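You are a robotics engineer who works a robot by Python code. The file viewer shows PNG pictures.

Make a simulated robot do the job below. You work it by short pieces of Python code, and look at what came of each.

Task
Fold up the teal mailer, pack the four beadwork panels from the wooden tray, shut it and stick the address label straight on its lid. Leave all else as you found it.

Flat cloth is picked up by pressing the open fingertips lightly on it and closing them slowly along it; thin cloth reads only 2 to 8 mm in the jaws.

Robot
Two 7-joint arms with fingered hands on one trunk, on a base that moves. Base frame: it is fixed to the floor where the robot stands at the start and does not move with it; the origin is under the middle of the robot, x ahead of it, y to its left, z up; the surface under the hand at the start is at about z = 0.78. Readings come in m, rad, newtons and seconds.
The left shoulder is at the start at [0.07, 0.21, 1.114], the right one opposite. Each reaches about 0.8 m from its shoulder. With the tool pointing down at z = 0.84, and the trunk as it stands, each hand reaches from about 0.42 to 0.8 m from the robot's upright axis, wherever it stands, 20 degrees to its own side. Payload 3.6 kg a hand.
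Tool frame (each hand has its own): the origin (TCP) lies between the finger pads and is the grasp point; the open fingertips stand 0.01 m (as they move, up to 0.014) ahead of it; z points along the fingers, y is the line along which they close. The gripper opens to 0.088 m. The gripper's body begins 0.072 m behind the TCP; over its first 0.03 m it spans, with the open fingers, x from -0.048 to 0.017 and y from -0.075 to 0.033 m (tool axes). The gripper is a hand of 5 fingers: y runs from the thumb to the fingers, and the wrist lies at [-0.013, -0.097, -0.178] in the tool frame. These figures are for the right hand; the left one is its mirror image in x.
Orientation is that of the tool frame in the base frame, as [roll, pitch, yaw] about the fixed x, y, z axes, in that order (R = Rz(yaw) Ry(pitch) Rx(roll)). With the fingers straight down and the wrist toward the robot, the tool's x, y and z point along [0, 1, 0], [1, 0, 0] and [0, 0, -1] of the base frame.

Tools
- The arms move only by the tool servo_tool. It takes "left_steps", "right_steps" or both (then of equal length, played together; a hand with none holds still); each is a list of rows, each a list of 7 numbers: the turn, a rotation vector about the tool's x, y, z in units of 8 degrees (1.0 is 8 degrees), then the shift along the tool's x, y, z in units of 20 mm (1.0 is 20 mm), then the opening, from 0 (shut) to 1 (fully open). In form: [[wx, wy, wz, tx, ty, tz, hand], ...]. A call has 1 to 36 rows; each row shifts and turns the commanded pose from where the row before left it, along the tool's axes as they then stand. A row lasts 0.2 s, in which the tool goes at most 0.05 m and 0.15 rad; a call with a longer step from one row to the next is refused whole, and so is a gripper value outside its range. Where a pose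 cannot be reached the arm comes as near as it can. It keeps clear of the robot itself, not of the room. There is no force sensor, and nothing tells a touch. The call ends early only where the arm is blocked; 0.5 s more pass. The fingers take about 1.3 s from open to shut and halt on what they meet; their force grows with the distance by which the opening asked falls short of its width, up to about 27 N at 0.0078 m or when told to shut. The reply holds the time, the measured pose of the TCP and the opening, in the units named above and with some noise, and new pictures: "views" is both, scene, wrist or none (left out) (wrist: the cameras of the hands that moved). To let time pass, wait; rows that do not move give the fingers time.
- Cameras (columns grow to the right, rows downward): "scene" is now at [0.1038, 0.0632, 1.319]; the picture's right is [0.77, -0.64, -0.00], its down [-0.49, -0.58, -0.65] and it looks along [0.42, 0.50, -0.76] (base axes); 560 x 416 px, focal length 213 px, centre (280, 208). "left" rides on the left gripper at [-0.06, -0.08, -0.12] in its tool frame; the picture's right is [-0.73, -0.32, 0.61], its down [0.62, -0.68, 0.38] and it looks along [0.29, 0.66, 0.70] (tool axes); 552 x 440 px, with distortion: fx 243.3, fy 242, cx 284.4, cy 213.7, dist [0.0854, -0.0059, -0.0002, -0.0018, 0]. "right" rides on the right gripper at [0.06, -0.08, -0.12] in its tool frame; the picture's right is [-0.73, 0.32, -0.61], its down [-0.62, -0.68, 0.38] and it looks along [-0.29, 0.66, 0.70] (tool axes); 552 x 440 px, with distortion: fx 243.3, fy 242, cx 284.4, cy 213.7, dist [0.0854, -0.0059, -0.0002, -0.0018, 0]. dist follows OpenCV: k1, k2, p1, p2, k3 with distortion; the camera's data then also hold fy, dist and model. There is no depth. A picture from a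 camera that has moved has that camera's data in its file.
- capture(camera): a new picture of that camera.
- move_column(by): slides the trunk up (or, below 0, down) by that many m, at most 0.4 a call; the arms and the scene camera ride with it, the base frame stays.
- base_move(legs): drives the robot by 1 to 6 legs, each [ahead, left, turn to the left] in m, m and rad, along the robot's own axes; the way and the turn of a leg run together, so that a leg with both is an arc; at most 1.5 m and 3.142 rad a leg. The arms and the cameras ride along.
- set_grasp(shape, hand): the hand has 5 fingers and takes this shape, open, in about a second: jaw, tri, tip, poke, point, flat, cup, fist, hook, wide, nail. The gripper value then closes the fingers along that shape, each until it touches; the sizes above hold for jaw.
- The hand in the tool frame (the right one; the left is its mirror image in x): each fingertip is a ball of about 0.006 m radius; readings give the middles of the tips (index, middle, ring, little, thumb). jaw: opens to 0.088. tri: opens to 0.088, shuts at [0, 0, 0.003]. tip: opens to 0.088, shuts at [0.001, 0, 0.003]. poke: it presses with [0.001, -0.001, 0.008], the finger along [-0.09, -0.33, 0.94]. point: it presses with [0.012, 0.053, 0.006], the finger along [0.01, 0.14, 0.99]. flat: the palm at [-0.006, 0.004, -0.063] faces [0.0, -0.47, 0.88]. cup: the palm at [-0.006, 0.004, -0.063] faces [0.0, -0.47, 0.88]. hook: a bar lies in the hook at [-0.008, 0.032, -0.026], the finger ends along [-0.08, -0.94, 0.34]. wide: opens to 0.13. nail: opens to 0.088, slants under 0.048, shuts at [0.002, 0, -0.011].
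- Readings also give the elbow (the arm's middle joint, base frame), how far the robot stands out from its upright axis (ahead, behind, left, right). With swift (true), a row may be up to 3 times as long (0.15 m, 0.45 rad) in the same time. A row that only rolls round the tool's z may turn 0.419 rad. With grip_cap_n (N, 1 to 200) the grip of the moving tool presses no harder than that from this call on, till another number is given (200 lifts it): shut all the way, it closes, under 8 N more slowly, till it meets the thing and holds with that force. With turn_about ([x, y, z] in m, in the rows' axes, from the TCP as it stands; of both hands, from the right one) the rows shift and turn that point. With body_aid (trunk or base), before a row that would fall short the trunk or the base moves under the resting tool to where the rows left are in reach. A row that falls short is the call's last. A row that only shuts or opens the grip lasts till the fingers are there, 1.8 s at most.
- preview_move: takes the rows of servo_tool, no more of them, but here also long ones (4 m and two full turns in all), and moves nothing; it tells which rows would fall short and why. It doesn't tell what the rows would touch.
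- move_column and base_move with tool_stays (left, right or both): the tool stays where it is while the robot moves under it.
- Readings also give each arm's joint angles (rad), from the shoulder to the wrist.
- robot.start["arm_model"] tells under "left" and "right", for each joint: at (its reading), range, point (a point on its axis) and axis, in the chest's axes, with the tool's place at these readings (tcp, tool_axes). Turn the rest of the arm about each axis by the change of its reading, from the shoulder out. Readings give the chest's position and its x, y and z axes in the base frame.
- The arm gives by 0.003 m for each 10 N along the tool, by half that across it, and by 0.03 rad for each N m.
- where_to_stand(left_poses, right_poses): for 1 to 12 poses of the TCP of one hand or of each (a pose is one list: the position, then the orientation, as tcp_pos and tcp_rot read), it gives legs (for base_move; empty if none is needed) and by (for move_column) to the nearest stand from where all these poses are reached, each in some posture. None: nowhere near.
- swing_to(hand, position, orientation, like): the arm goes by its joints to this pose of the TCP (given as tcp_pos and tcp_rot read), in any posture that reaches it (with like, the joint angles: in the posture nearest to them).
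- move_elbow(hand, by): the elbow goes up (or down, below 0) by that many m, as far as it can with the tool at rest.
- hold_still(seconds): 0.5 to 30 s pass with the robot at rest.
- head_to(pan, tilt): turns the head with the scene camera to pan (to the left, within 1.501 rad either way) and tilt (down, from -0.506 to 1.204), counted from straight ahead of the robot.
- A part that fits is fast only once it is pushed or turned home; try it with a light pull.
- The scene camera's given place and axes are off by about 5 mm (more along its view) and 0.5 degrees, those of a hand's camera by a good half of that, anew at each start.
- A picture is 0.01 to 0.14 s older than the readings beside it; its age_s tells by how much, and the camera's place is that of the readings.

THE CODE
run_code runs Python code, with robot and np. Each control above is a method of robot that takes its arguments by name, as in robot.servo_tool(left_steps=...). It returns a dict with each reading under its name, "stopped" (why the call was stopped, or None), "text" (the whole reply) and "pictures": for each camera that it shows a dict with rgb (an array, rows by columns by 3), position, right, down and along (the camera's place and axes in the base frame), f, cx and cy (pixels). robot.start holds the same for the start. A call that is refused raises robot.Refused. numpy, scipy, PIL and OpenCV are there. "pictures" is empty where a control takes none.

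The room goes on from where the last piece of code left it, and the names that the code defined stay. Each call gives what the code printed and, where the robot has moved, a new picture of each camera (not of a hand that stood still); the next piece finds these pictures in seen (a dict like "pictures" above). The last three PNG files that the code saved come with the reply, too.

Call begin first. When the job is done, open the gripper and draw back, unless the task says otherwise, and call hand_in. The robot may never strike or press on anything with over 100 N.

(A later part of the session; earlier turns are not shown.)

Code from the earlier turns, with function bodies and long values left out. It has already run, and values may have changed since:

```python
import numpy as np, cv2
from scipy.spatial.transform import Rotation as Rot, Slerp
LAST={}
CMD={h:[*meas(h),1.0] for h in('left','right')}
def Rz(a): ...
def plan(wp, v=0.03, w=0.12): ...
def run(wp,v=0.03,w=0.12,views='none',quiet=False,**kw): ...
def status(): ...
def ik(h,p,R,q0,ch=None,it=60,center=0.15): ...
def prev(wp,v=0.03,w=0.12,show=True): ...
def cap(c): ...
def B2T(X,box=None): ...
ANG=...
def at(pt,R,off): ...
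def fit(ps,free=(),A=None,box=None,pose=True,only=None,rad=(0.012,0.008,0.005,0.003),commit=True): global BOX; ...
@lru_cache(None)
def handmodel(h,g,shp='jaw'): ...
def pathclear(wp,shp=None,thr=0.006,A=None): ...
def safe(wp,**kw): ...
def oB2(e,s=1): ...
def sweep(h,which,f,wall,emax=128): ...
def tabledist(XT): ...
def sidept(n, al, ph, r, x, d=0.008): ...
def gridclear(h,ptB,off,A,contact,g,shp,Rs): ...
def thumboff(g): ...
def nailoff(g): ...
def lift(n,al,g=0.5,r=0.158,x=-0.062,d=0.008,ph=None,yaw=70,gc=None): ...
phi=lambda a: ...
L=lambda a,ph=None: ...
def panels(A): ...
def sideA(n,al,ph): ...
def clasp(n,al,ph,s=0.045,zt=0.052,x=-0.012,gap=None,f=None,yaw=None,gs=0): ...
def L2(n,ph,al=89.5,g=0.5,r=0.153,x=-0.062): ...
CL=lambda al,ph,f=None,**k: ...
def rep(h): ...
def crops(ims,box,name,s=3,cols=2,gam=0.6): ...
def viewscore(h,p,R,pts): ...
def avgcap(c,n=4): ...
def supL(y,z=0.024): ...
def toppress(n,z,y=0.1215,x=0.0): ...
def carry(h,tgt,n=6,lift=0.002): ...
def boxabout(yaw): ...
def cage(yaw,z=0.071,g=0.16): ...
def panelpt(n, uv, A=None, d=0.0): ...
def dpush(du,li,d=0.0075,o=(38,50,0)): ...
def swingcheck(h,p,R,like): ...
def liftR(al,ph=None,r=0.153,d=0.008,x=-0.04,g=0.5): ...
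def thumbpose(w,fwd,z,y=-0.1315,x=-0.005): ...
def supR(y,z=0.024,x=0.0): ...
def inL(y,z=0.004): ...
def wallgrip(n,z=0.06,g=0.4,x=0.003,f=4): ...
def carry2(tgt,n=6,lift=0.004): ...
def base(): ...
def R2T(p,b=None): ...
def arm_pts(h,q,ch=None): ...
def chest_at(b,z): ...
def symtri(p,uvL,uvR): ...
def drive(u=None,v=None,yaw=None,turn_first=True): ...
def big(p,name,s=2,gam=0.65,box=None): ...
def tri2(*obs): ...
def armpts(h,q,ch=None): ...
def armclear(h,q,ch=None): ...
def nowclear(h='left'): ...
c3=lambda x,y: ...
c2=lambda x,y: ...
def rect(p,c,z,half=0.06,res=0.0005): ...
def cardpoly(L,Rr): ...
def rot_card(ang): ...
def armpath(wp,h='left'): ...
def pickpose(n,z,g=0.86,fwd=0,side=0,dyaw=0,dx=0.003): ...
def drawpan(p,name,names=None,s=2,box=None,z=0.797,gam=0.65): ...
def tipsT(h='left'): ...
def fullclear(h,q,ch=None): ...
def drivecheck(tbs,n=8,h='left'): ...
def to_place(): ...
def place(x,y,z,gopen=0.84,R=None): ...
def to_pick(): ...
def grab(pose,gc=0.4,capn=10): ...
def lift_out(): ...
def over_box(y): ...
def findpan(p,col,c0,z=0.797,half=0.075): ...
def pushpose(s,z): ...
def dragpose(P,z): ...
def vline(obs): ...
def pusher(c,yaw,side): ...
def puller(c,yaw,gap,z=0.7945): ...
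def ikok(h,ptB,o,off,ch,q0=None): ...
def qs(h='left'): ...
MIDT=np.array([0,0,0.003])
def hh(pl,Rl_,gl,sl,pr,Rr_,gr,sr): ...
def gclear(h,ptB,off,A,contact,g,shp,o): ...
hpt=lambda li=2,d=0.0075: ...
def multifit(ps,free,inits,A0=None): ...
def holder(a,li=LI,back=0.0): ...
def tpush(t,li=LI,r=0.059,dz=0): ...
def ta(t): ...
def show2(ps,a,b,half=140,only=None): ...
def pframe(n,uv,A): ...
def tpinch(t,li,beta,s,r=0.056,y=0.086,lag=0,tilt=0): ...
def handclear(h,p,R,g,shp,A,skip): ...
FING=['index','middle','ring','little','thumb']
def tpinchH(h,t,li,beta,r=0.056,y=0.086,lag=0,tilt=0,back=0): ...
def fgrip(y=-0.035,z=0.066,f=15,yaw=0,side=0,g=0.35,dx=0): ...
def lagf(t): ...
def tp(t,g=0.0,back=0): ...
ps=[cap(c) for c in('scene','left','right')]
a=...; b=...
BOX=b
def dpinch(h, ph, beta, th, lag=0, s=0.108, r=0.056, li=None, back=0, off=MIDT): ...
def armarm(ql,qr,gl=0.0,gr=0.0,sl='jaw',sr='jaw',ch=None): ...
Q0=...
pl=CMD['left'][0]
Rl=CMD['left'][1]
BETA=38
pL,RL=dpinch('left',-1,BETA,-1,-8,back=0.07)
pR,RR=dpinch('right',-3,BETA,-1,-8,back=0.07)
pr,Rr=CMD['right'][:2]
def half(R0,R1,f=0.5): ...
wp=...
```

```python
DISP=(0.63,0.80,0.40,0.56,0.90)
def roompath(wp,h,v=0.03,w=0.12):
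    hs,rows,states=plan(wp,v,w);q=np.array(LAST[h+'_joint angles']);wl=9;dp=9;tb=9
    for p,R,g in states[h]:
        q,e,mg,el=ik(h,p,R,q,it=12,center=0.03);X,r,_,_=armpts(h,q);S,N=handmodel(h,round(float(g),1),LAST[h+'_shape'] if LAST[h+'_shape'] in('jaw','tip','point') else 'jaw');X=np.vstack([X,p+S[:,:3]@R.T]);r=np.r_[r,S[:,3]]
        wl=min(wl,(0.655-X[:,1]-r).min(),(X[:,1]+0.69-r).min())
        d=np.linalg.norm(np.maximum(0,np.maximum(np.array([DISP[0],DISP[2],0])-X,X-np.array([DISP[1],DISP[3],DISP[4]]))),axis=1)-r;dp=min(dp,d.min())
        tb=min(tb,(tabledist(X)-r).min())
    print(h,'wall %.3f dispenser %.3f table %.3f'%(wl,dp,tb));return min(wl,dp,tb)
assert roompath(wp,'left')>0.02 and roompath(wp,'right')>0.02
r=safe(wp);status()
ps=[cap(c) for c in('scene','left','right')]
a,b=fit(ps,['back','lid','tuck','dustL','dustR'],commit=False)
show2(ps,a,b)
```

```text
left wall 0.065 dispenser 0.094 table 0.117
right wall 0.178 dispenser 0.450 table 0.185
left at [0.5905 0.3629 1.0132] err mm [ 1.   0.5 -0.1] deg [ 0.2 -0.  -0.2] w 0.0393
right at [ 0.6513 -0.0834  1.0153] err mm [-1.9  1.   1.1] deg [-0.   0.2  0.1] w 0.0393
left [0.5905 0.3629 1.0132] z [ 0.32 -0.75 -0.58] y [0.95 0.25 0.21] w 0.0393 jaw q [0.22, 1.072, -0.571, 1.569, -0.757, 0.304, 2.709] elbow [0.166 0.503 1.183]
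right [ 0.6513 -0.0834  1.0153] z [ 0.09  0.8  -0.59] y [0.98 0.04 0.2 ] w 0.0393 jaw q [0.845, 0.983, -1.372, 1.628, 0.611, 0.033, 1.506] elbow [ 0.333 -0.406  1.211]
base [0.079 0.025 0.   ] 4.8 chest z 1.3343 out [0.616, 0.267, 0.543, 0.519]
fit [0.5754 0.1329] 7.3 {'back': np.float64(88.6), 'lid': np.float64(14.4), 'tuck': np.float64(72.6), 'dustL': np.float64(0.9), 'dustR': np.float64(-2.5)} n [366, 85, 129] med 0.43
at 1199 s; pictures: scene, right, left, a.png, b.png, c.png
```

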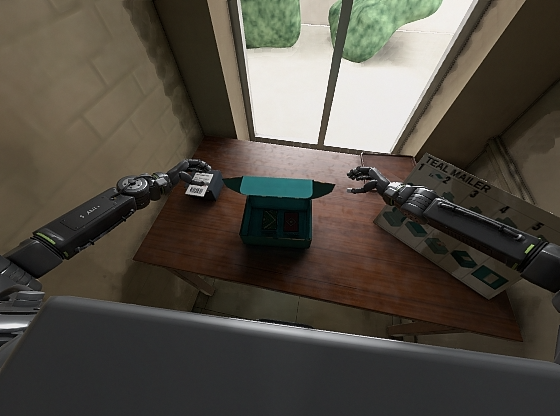

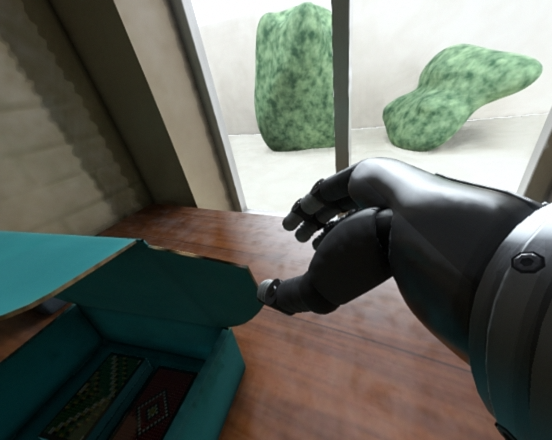

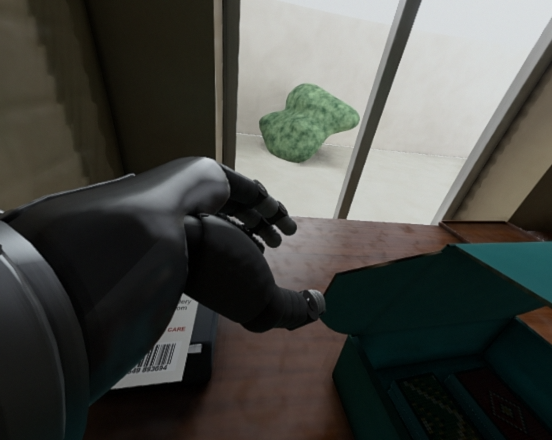

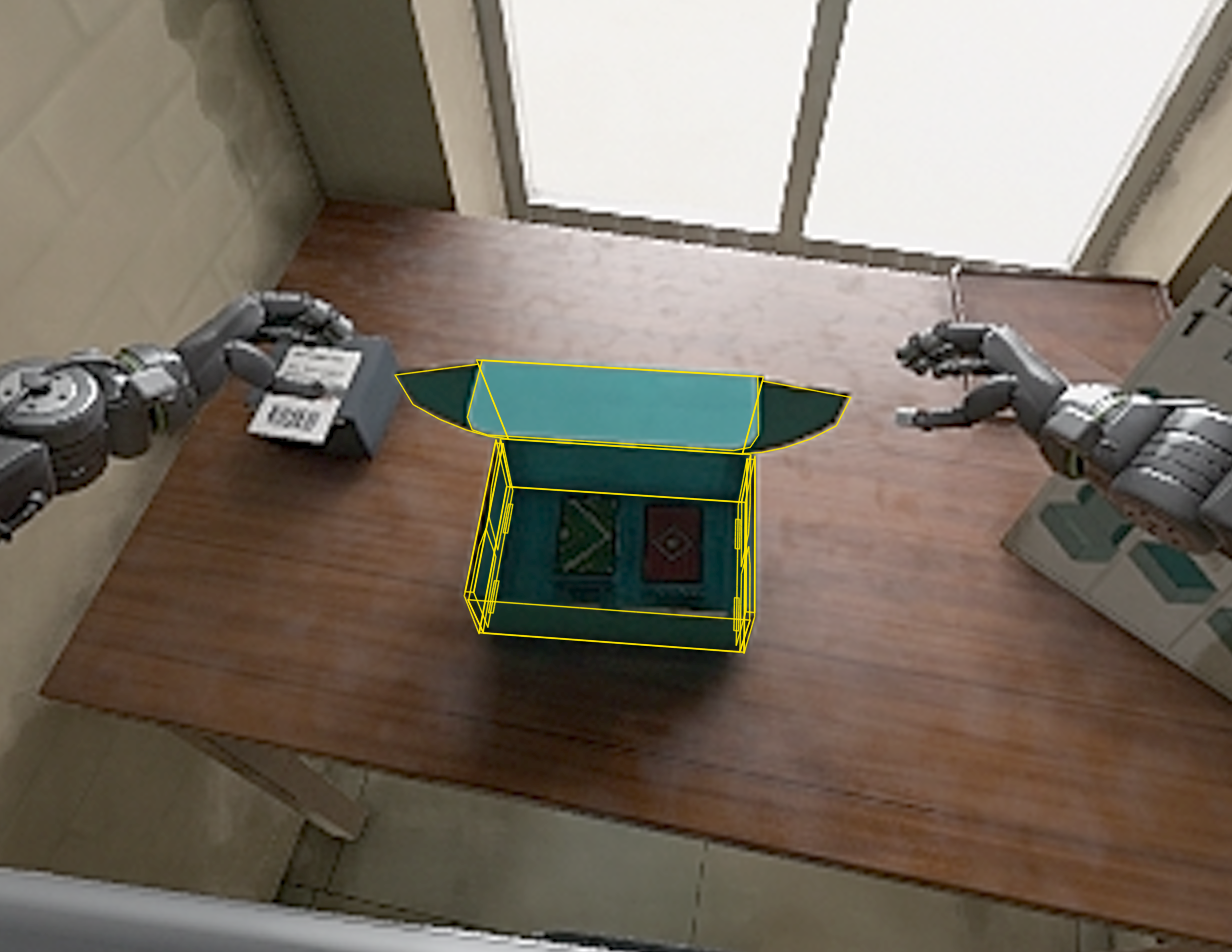

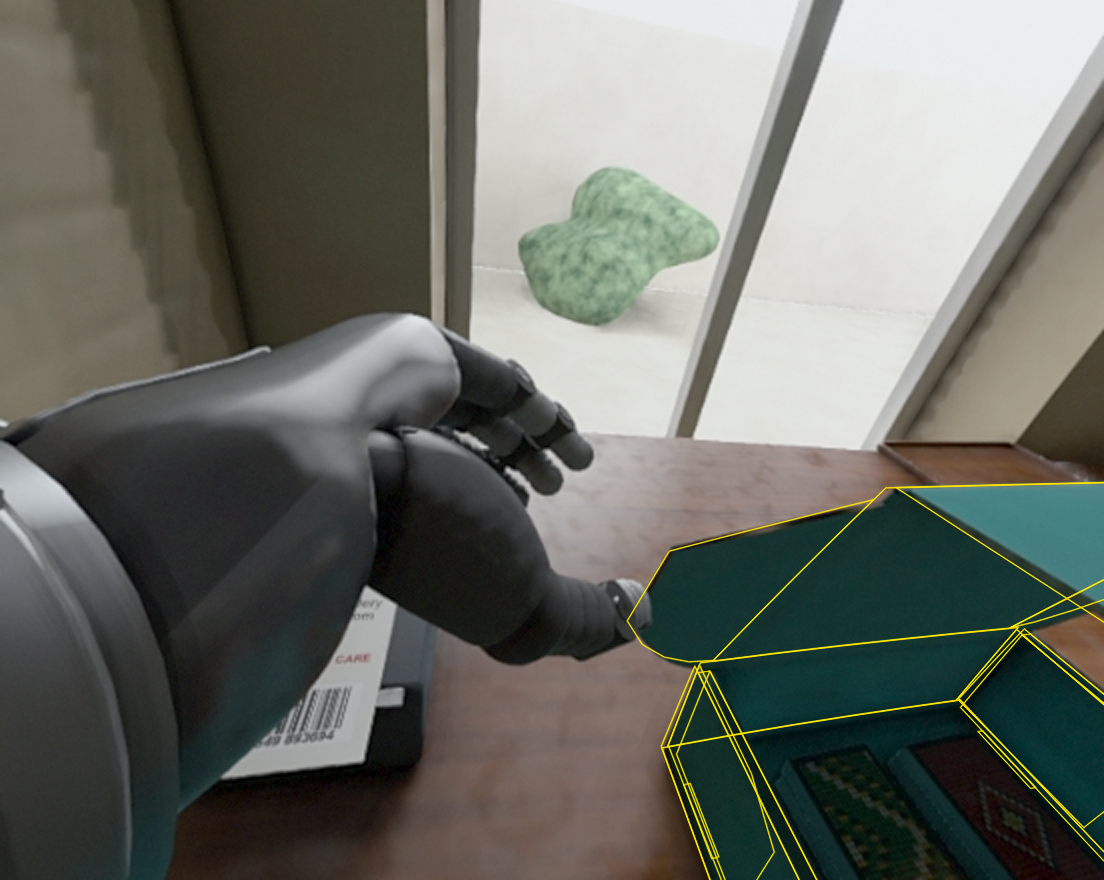

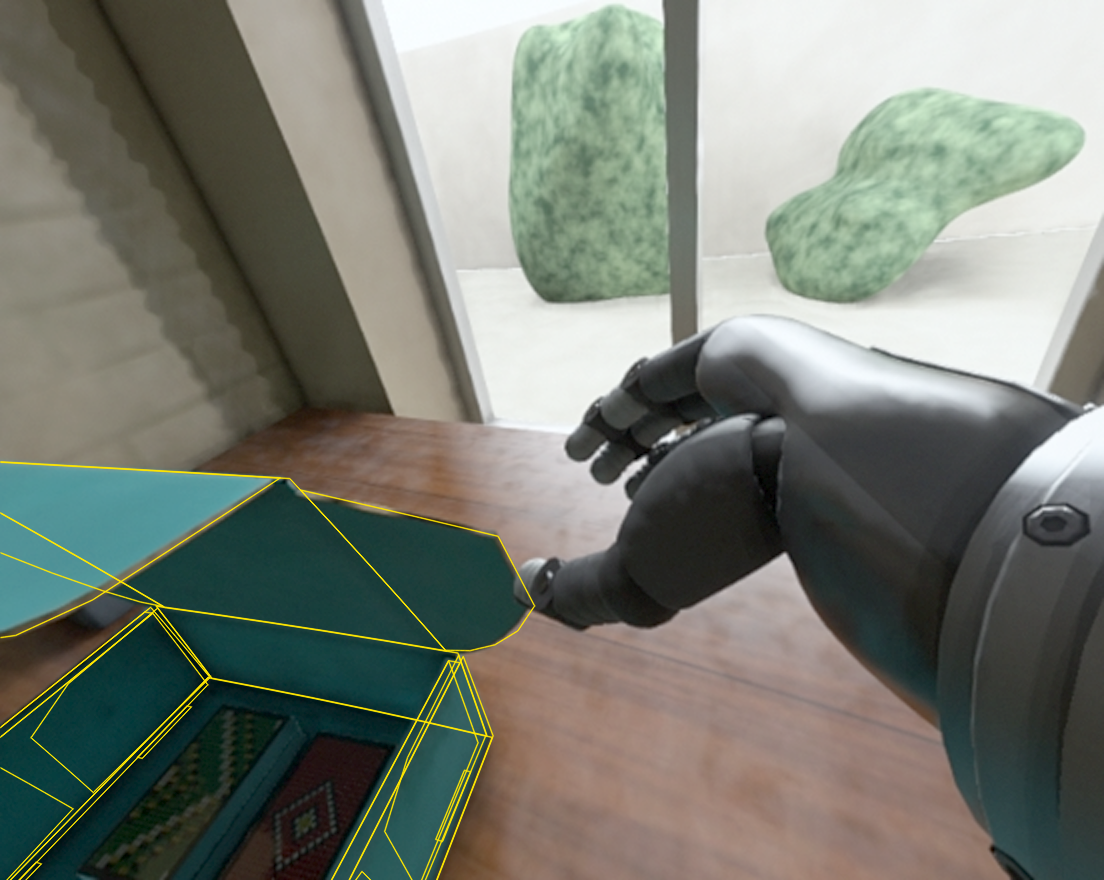

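```python
BOX=b;ANG.update(a)
def dlag(ph): return float(np.interp(ph,[0,40,70,98],[-8,-2,6,18]))
def dp(ph,g=0.0,back=0,li=None): return {h:(*dpinch(h,ph,BETA,-1,dlag(ph),r=0.054,back=back,li=li),g) for h in('left','right')}
wp=[dp(-1,0.45)]+[dp(p_) for p_ in(10,20,35,50,65,80,90,98)]
print(prev(wp))
hs,rows,states=plan(wp,0.03,0.12);q={h:np.array(LAST[h+'_joint angles']) for h in hs}
for i in range(len(states['left'])):
    for h in hs: q[h],e,mg,el=ik(h,*states[h][i][:2],q[h],it=12,center=0.03)
    if i>=len(states['left'])-5: print(i,round(armarm(q['left'],q['right']),3),np.round(q['left'],1),np.round(q['right'],1))
print(handclear('left',*dp(98)['left'][:2],0.0,'jaw',dict(dustL=95),('dustL',FING)))
pathclear([dp(-1,0.45)],thr=0.012)
r=safe([dp(-1,0.45)],v=0.015)
r=run([{h:(None,None,0.0) for h in hs}|{'n':1},{h:(None,None,0.0) for h in hs}|{'n':4}],grip_cap_n=200);rep('left');rep('right')
ps=[cap(c) for c in('scene','left','right')]
a,b=fit(ps,['lid','dustL','dustR'],commit=False)
show2(ps,a,b)
```

```text
True
12 0.159 [-0.   0.5 -0.6  1.9 -0.8 -1.   2.6] [-0.2 -0.4 -0.   1.7 -1.  -0.3  1.7]
13 0.115 [-0.   0.5 -0.6  1.9 -0.9 -1.   2.6] [-0.2 -0.4 -0.2  1.7 -1.3 -0.4  2.2]
14 0.076 [-0.   0.4 -0.6  1.8 -0.9 -1.1  2.6] [-0.2 -0.4 -0.2  1.7 -1.5 -0.6  2.3]
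15 0.023 [-0.   0.3 -0.6  1.8 -1.  -1.2  2.6] [-0.2 -0.4 -0.3  1.6 -1.6 -0.7  2.5]
16 -0.018 [-0.   0.2 -0.6  1.8 -1.  -1.2  2.6] [-0.1 -0.4 -0.3  1.5 -1.6 -0.9  2.6]
(0.008, 'thenar-dustL')
left 5 {}
right 5 {}
left at [0.615 0.309 0.973] err mm [1.4 1.  0.8] deg [ 0.2 -0.1 -0.1] w 0.0393
right at [ 0.6552 -0.0243  0.973 ] err mm [-1.3  2.6  0.8] deg [0.1 0.4 0.3] w 0.0393
left at [0.615  0.3085 0.9734] err mm [1.4 0.5 1.2] deg [ 0.1 -0.2 -0.2] w 0.0
right at [ 0.6561 -0.0247  0.9718] err mm [-0.4  2.3 -0.4] deg [ 0.1  0.4 -0.1] w 0.0
w 0.0 [0.0577 0.1659 0.1917] [0.0651 0.1647 0.1956] [0.0661 0.1726 0.1835] [0.0679 0.1847 0.1753]
w 0.0 [ 0.055  -0.1639  0.1903] [ 0.0658 -0.1619  0.1944] [ 0.0663 -0.17    0.1826] [ 0.0657 -0.1802  0.1752]
fit [0.5732 0.1325] 7.28 {'lid': np.float64(13.9), 'dustL': np.float64(3.9), 'dustR': np.float64(-4.1)} n [239, 81, 91] med 0.35
at 1204 s; pictures: scene, right, left, a.png, b.png, c.png
```

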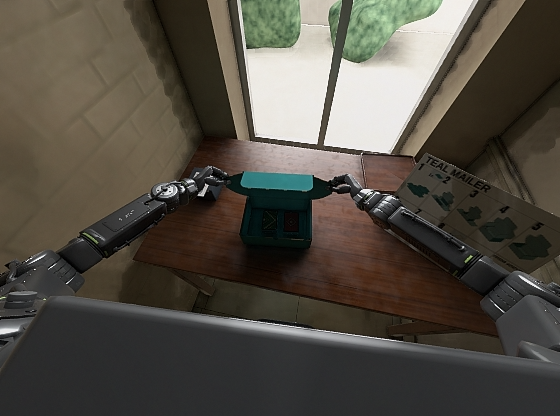

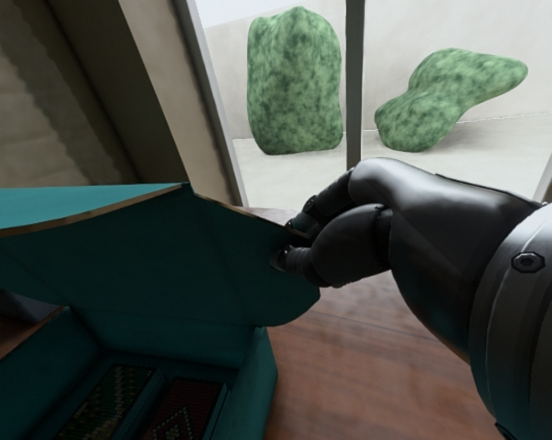

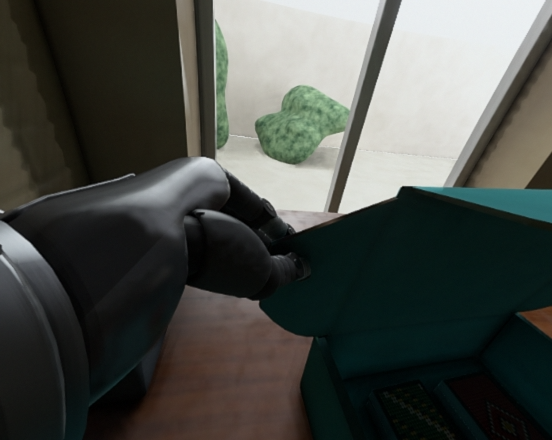

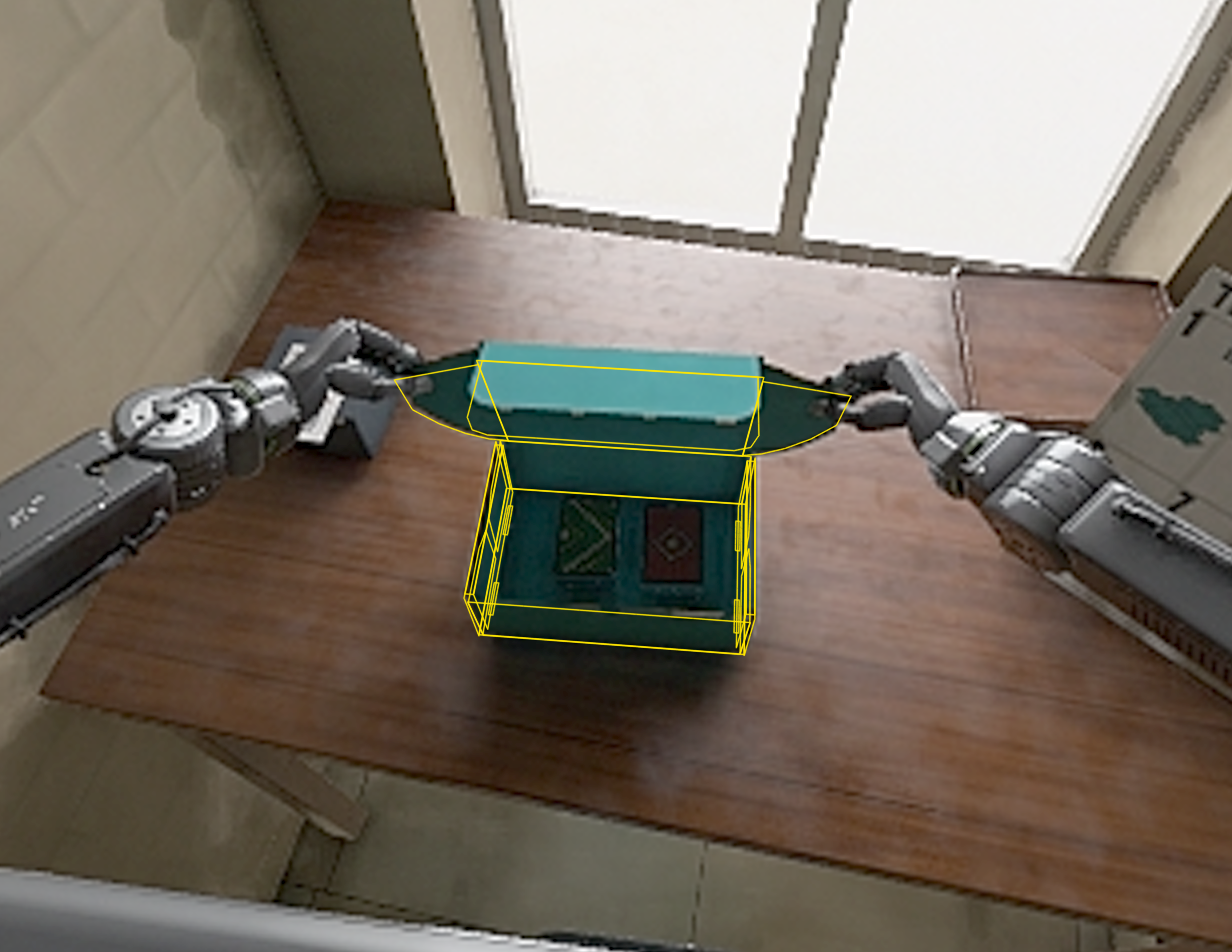

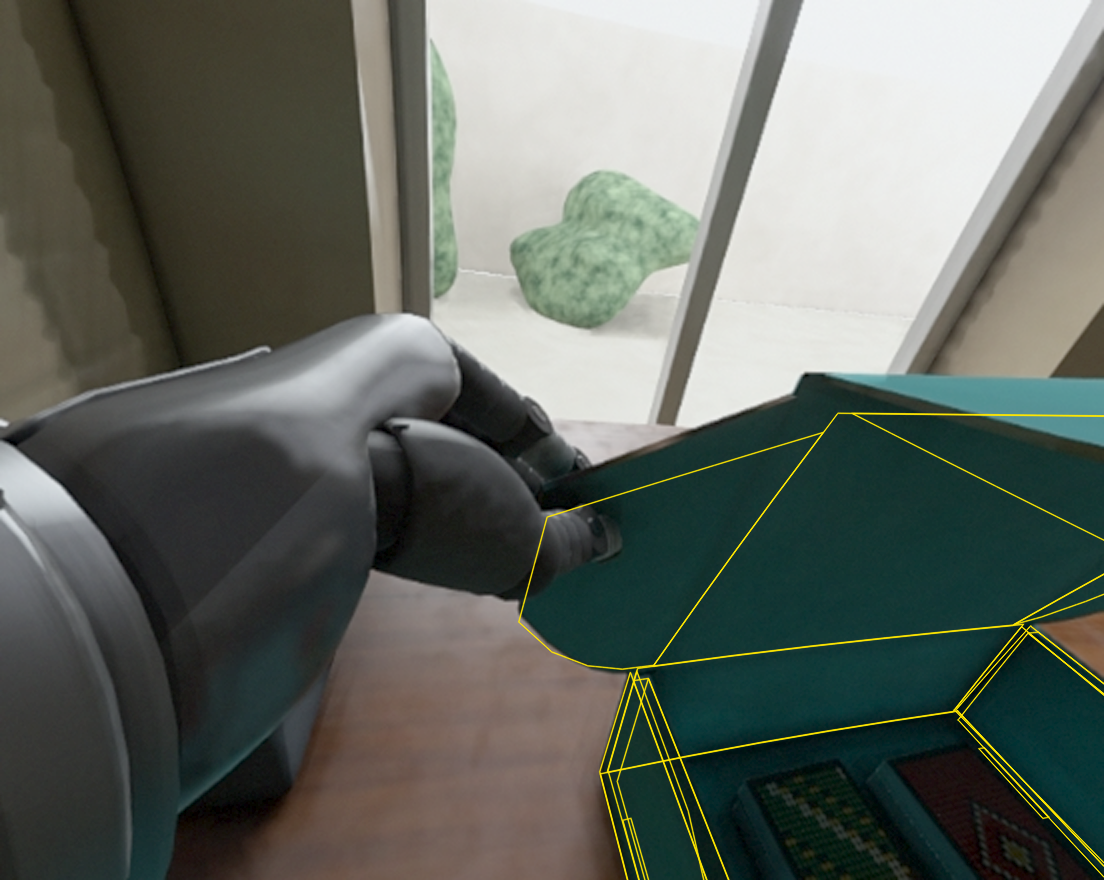

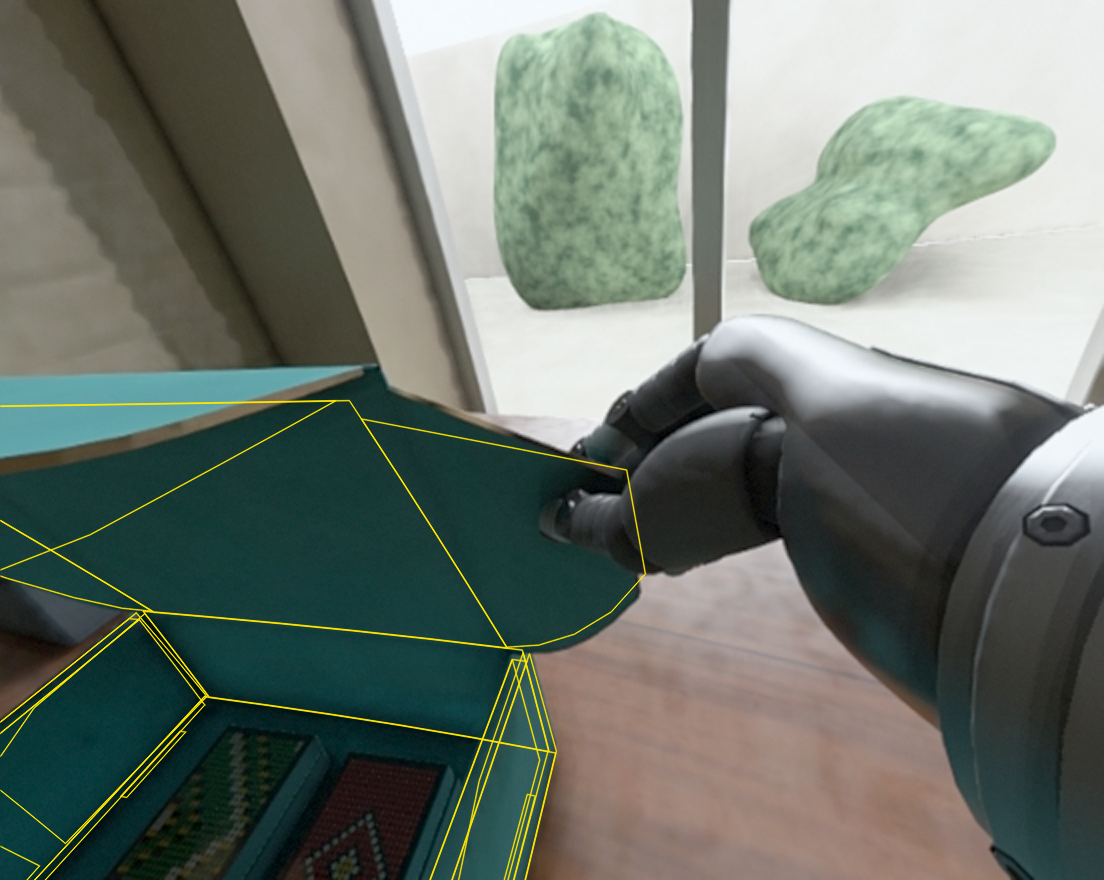

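```python
def dlag(ph): return float(np.interp(ph,[0,40,70,92],[-8,-4,5,20]))
r=safe([dp(p_) for p_ in(8,16,25,35,45,55,65)],v=0.01,w=0.07);rep('left');rep('right')
ps=[cap(c) for c in('scene','left','right')]
a,b=multifit(ps,['lid','dustL','dustR'],[(dict(dustL=d,dustR=d,lid=l),BOX) for d,l in[(65,14),(60,18),(70,10)]])
show2(ps,a,b)
q={h:np.array(LAST[h+'_joint angles']) for h in hs};print(armarm(q['left'],q['right']))
for ph in(75,84,92):
    for h in hs: q[h],e,mg,el=ik(h,*dp(ph)[h][:2],q[h],it=12,center=0.03)
    print(ph,armarm(q['left'],q['right']))
```

```text
left at [0.5678 0.2708 0.961 ] err mm [-0.   1.4  0.4] deg [ 0.3 -0.3 -0. ] w 0.0
right at [ 6.009e-01 -4.000e-04  9.625e-01] err mm [-1.6  0.9  1.9] deg [-0.   0.1  0.2] w 0.0
w 0.0 [0.0091 0.131  0.1791] [0.0144 0.1392 0.1845] [0.0109 0.1415 0.1712] [0.0027 0.1481 0.1614]
w 0.0 [ 0.0075 -0.1296  0.1819] [ 0.0154 -0.1362  0.1868] [ 0.0101 -0.1408  0.1723] [ 0.0006 -0.1453  0.1633]
fit [0.5738 0.1329] 6.97 {'lid': (13.0), 'dustL': (62.1), 'dustR': (64.1)} n [283, 69, 79] med 0.58
fit [0.5774 0.1333] 6.92 {'lid': (13.9), 'dustL': (62.5), 'dustR': (63.6)} n [300, 56, 64] med 0.42
fit [0.5774 0.1333] 6.82 {'lid': (13.8), 'dustL': (62.5), 'dustR': (63.5)} n [300, 55, 64] med 0.46
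0.1393634253964301
75 0.10378378274654718
84 0.07023177402938435
92 0.0397130526615187
at 1208 s; pictures: scene, right, left, a.png, b.png, c.png
```

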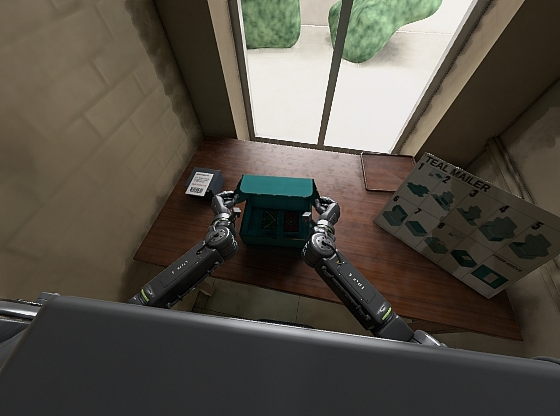

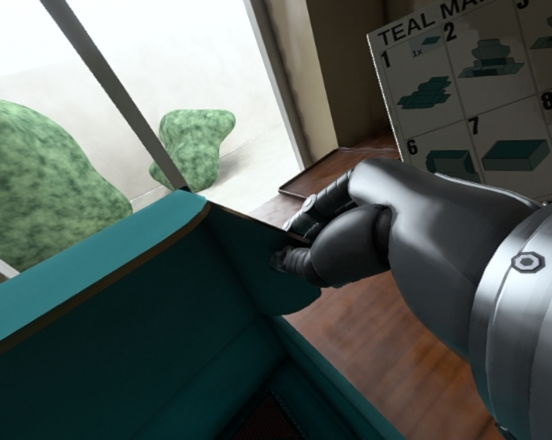

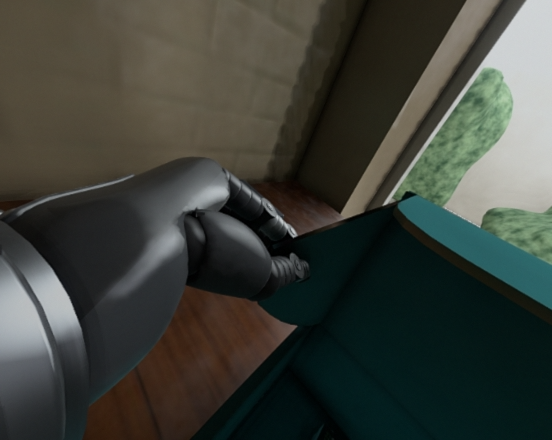

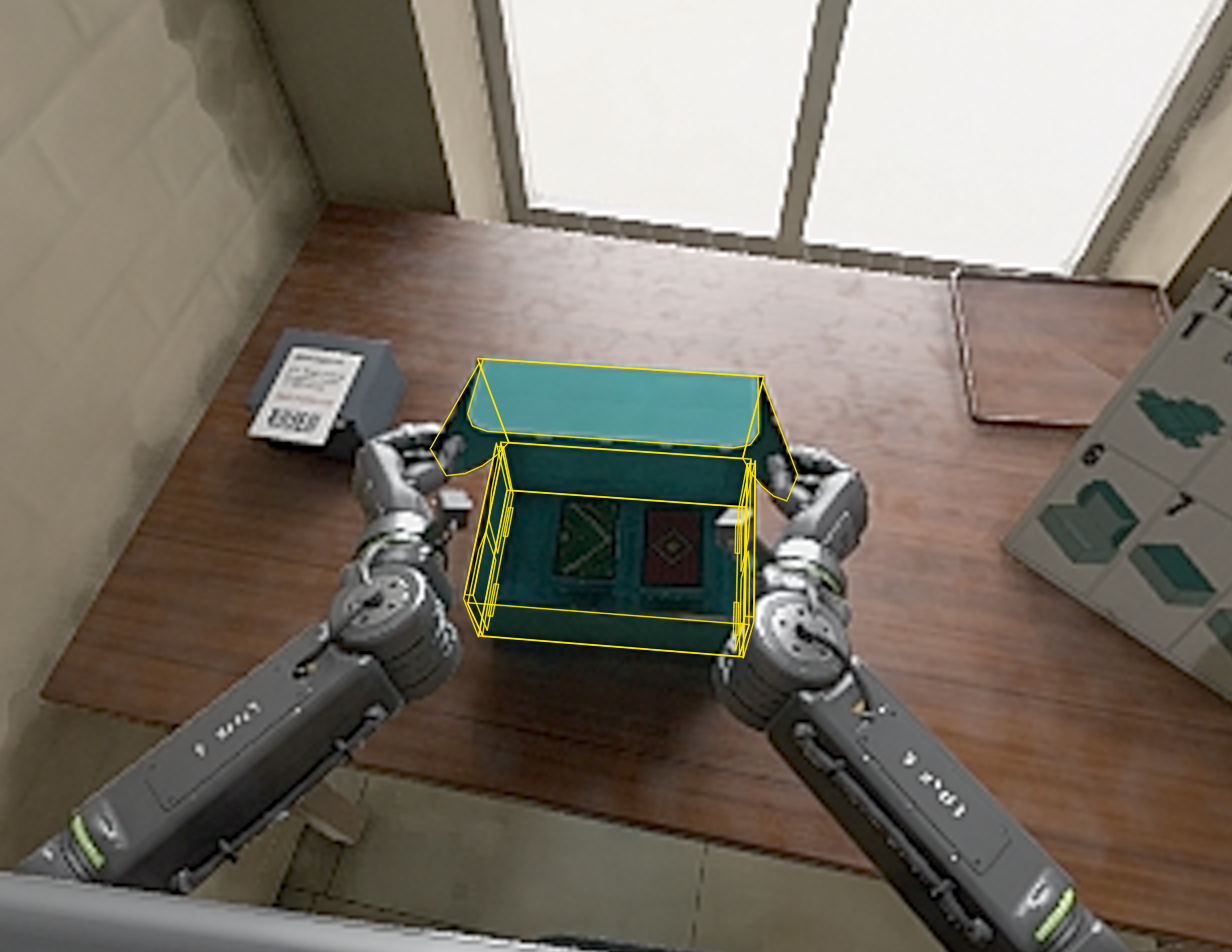

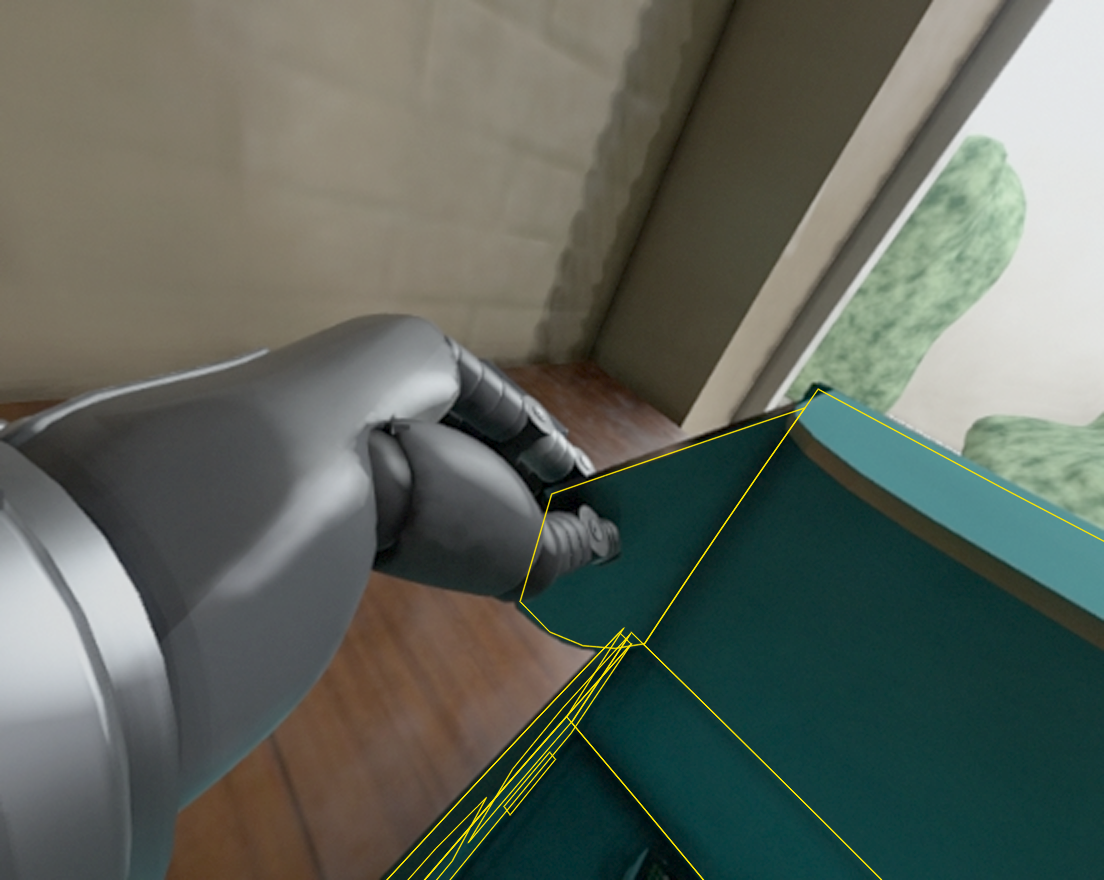

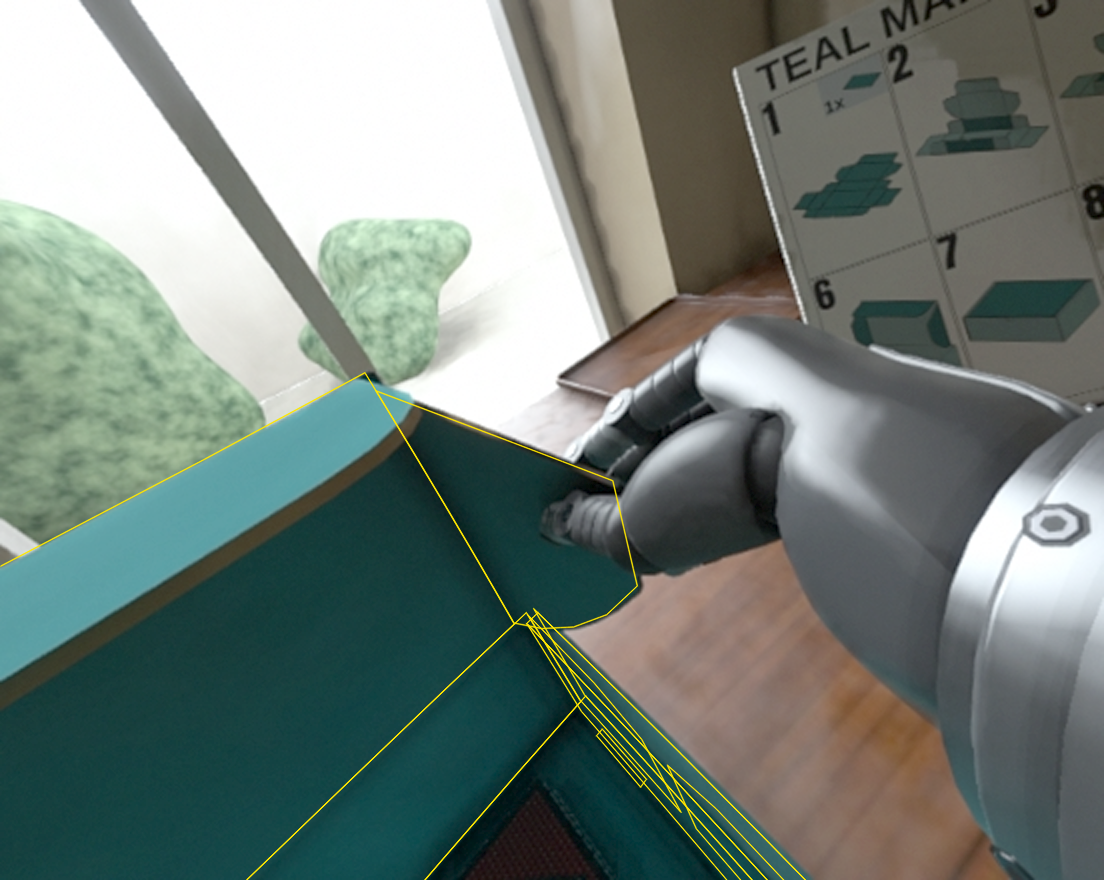

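```python
r=safe([dp(p_,li=l) for p_,l in((73,13.5),(80,12.5),(86,12),(91,12))],v=0.008,w=0.06);rep('left');rep('right')
ps=[cap(c) for c in('scene','left','right')]
a,b=multifit(ps,['lid','dustL','dustR'],[(dict(dustL=d,dustR=d,lid=l),BOX) for d,l in[(88,12),(84,15),(90,10)]])
show2(ps,a,b)
```

```text
left at [0.5698 0.248  0.963 ] err mm [0.  2.6 0.3] deg [ 0.4 -0.3  0.3] w 0.0
right at [0.5976 0.0217 0.9641] err mm [-0.8 -0.9  1.4] deg [-0.2  0.2 -0.3] w 0.0
w 0.0 [0.0101 0.1081 0.1827] [0.0148 0.1175 0.1855] [0.009  0.1183 0.173 ] [-0.0024  0.121   0.1628]
w 0.0 [ 0.0081 -0.1073  0.1837] [ 0.0144 -0.1163  0.1864] [ 0.0077 -0.1179  0.1742] [-0.0034 -0.1196  0.1647]
fit [0.5726 0.1326] 7.15 {'lid': (10.3), 'dustL': (88.4), 'dustR': (88.6)} n [144, 80, 99] med 0.55
fit [0.5726 0.1327] 7.11 {'lid': (10.3), 'dustL': (88.8), 'dustR': (88.6)} n [144, 80, 98] med 0.53
fit [0.5727 0.1327] 7.16 {'lid': (10.3), 'dustL': (88.5), 'dustR': (88.0)} n [144, 79, 99] med 0.54
at 1210 s; pictures: scene, right, left, a.png, b.png, c.png
```

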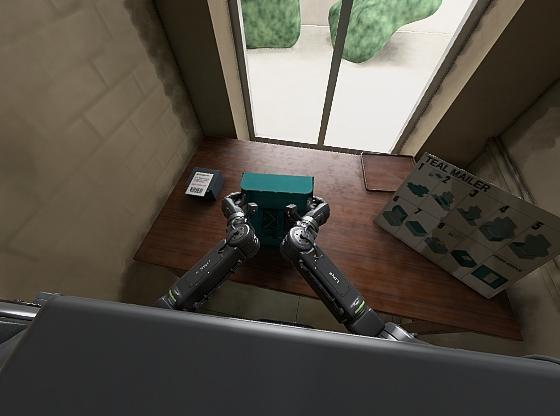

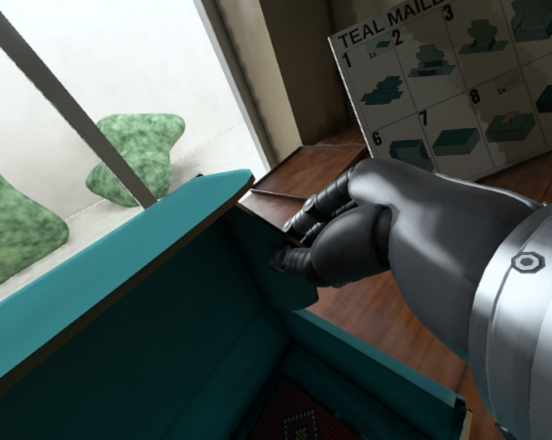

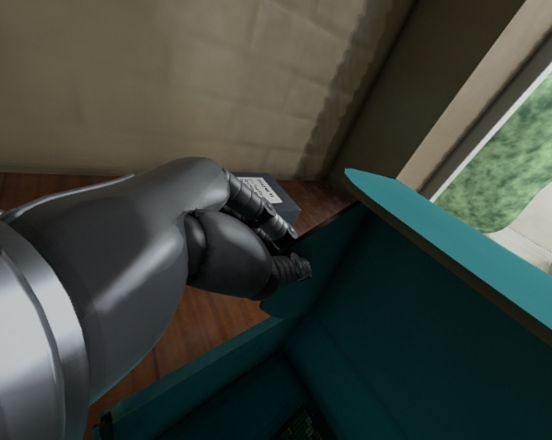

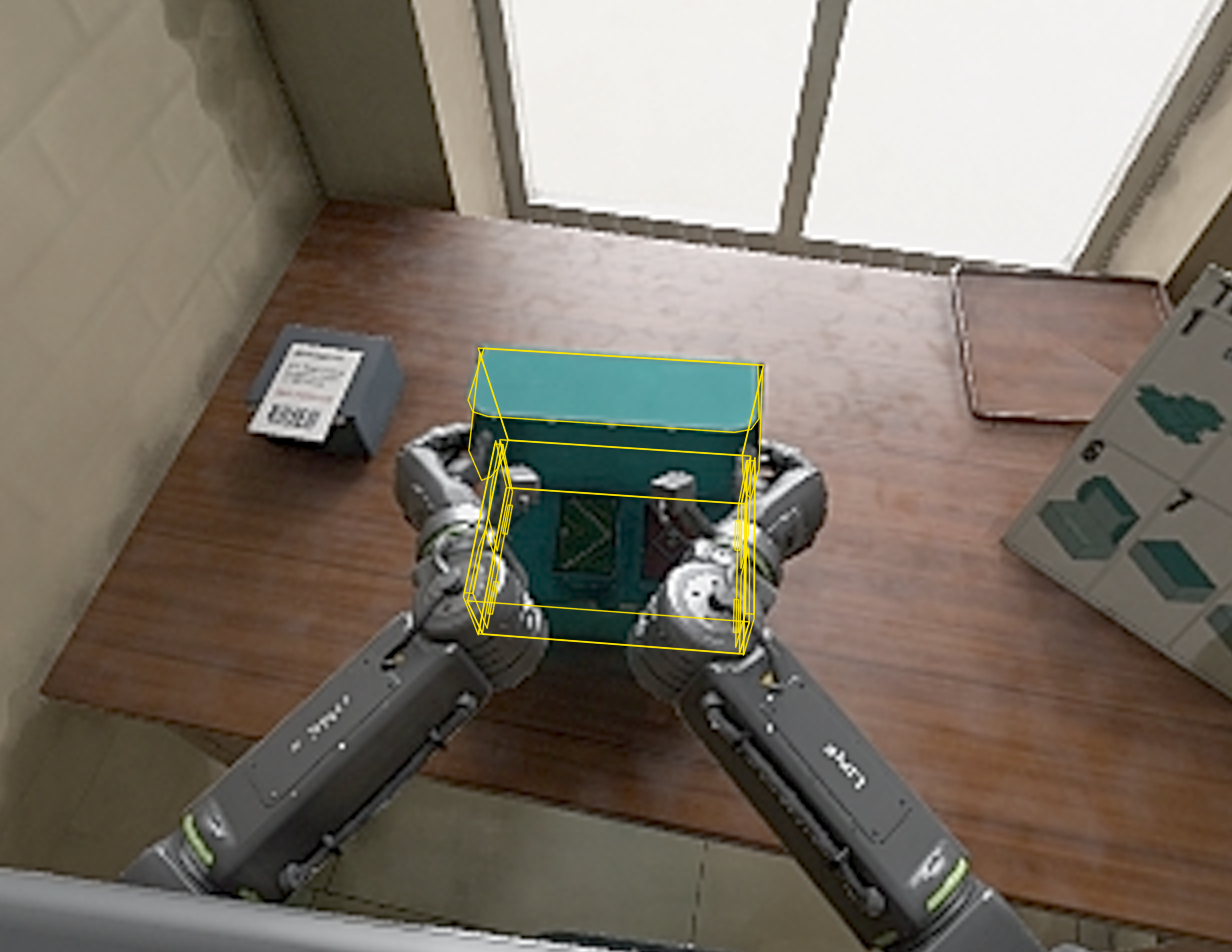

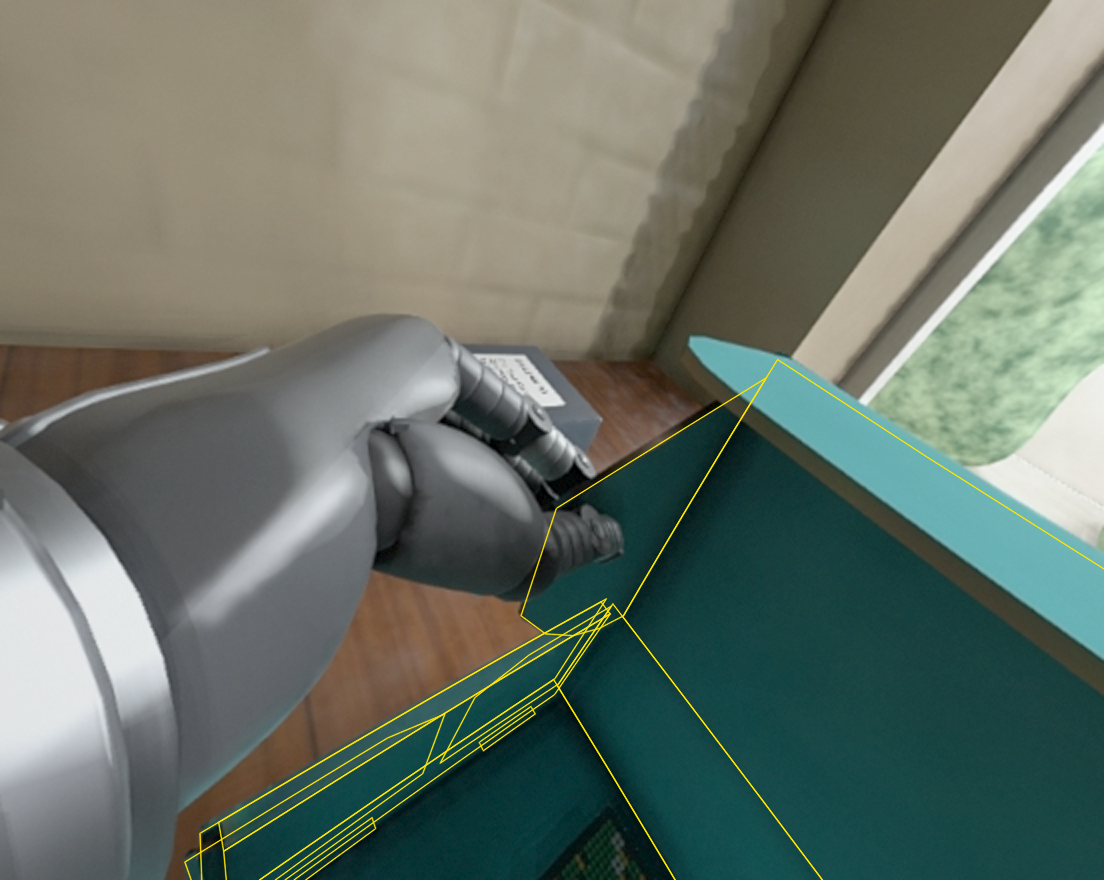

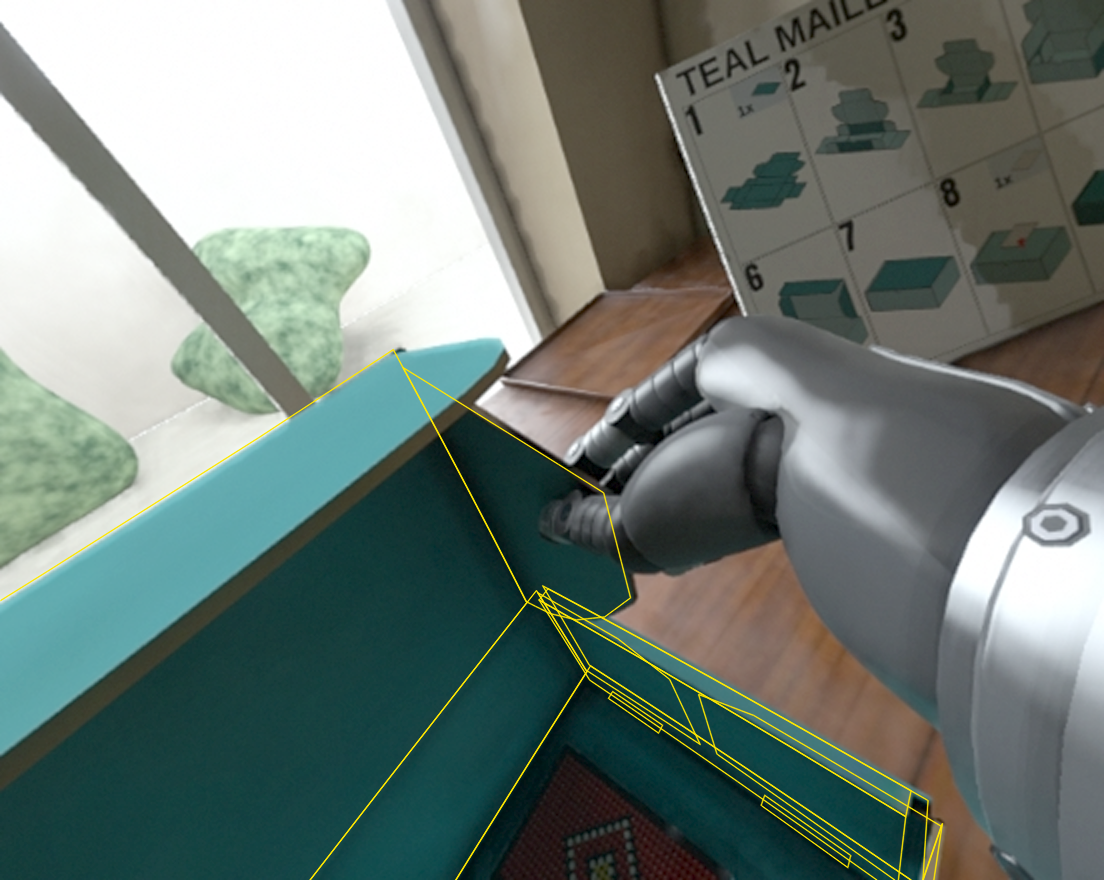

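```python
r=safe([dp(p_,li=l) for p_,l in((84,12),(76,13),(66,14),(57,14.4))],v=0.012,w=0.08)
r=run([{h:(None,None,0.4) for h in hs}|{'n':1},{h:(None,None,0.4) for h in hs}|{'n':2}])
r=safe([dp(57,0.4,back=0.065)],v=0.02)
ps=[cap(c) for c in('scene','left','right')]
a,b=multifit(ps,['back','lid','tuck','dustL','dustR'],[(dict(dustL=d,dustR=d,lid=l),BOX) for d,l in[(53,14),(48,13),(58,13)]])
show2(ps,a,b)
```

```text
left at [0.572  0.2782 0.9627] err mm [1.4 1.5 1.3] deg [ 0.1 -0.1 -0.6] w 0.0
right at [ 0.6048 -0.0064  0.963 ] err mm [-2.2  1.1  1.6] deg [-0.1  0.2  0.3] w 0.0
left at [0.5716 0.2788 0.961 ] err mm [ 1.   2.1 -0.4] deg [-0.   0.  -0.3] w 0.0354
right at [ 0.6052 -0.0059  0.9627] err mm [-1.8  1.6  1.3] deg [-0.1  0.3  0.3] w 0.0342
left at [0.5188 0.2999 0.991 ] err mm [1.8 1.1 0. ] deg [-0.  -0.  -0.3] w 0.0354
right at [ 0.5601 -0.0417  0.9926] err mm [-0.7  0.7  1.6] deg [-0.1  0.3  0.3] w 0.0342
fit [0.5761 0.1332] 6.44 {'back': (82.7), 'lid': (21.9), 'tuck': (69.8), 'dustL': (52.6), 'dustR': (54.8)} n [374, 72, 86] med 0.51
fit [0.5765 0.1332] 6.4 {'back': (83.0), 'lid': (21.6), 'tuck': (69.7), 'dustL': (52.6), 'dustR': (54.4)} n [374, 65, 85] med 0.51
fit [0.5779 0.1334] 6.37 {'back': (84.0), 'lid': (20.6), 'tuck': (69.8), 'dustL': (52.7), 'dustR': (54.7)} n [375, 60, 82] med 0.41
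at 1215 s; pictures: scene, right, left, a.png, b.png, c.png
```

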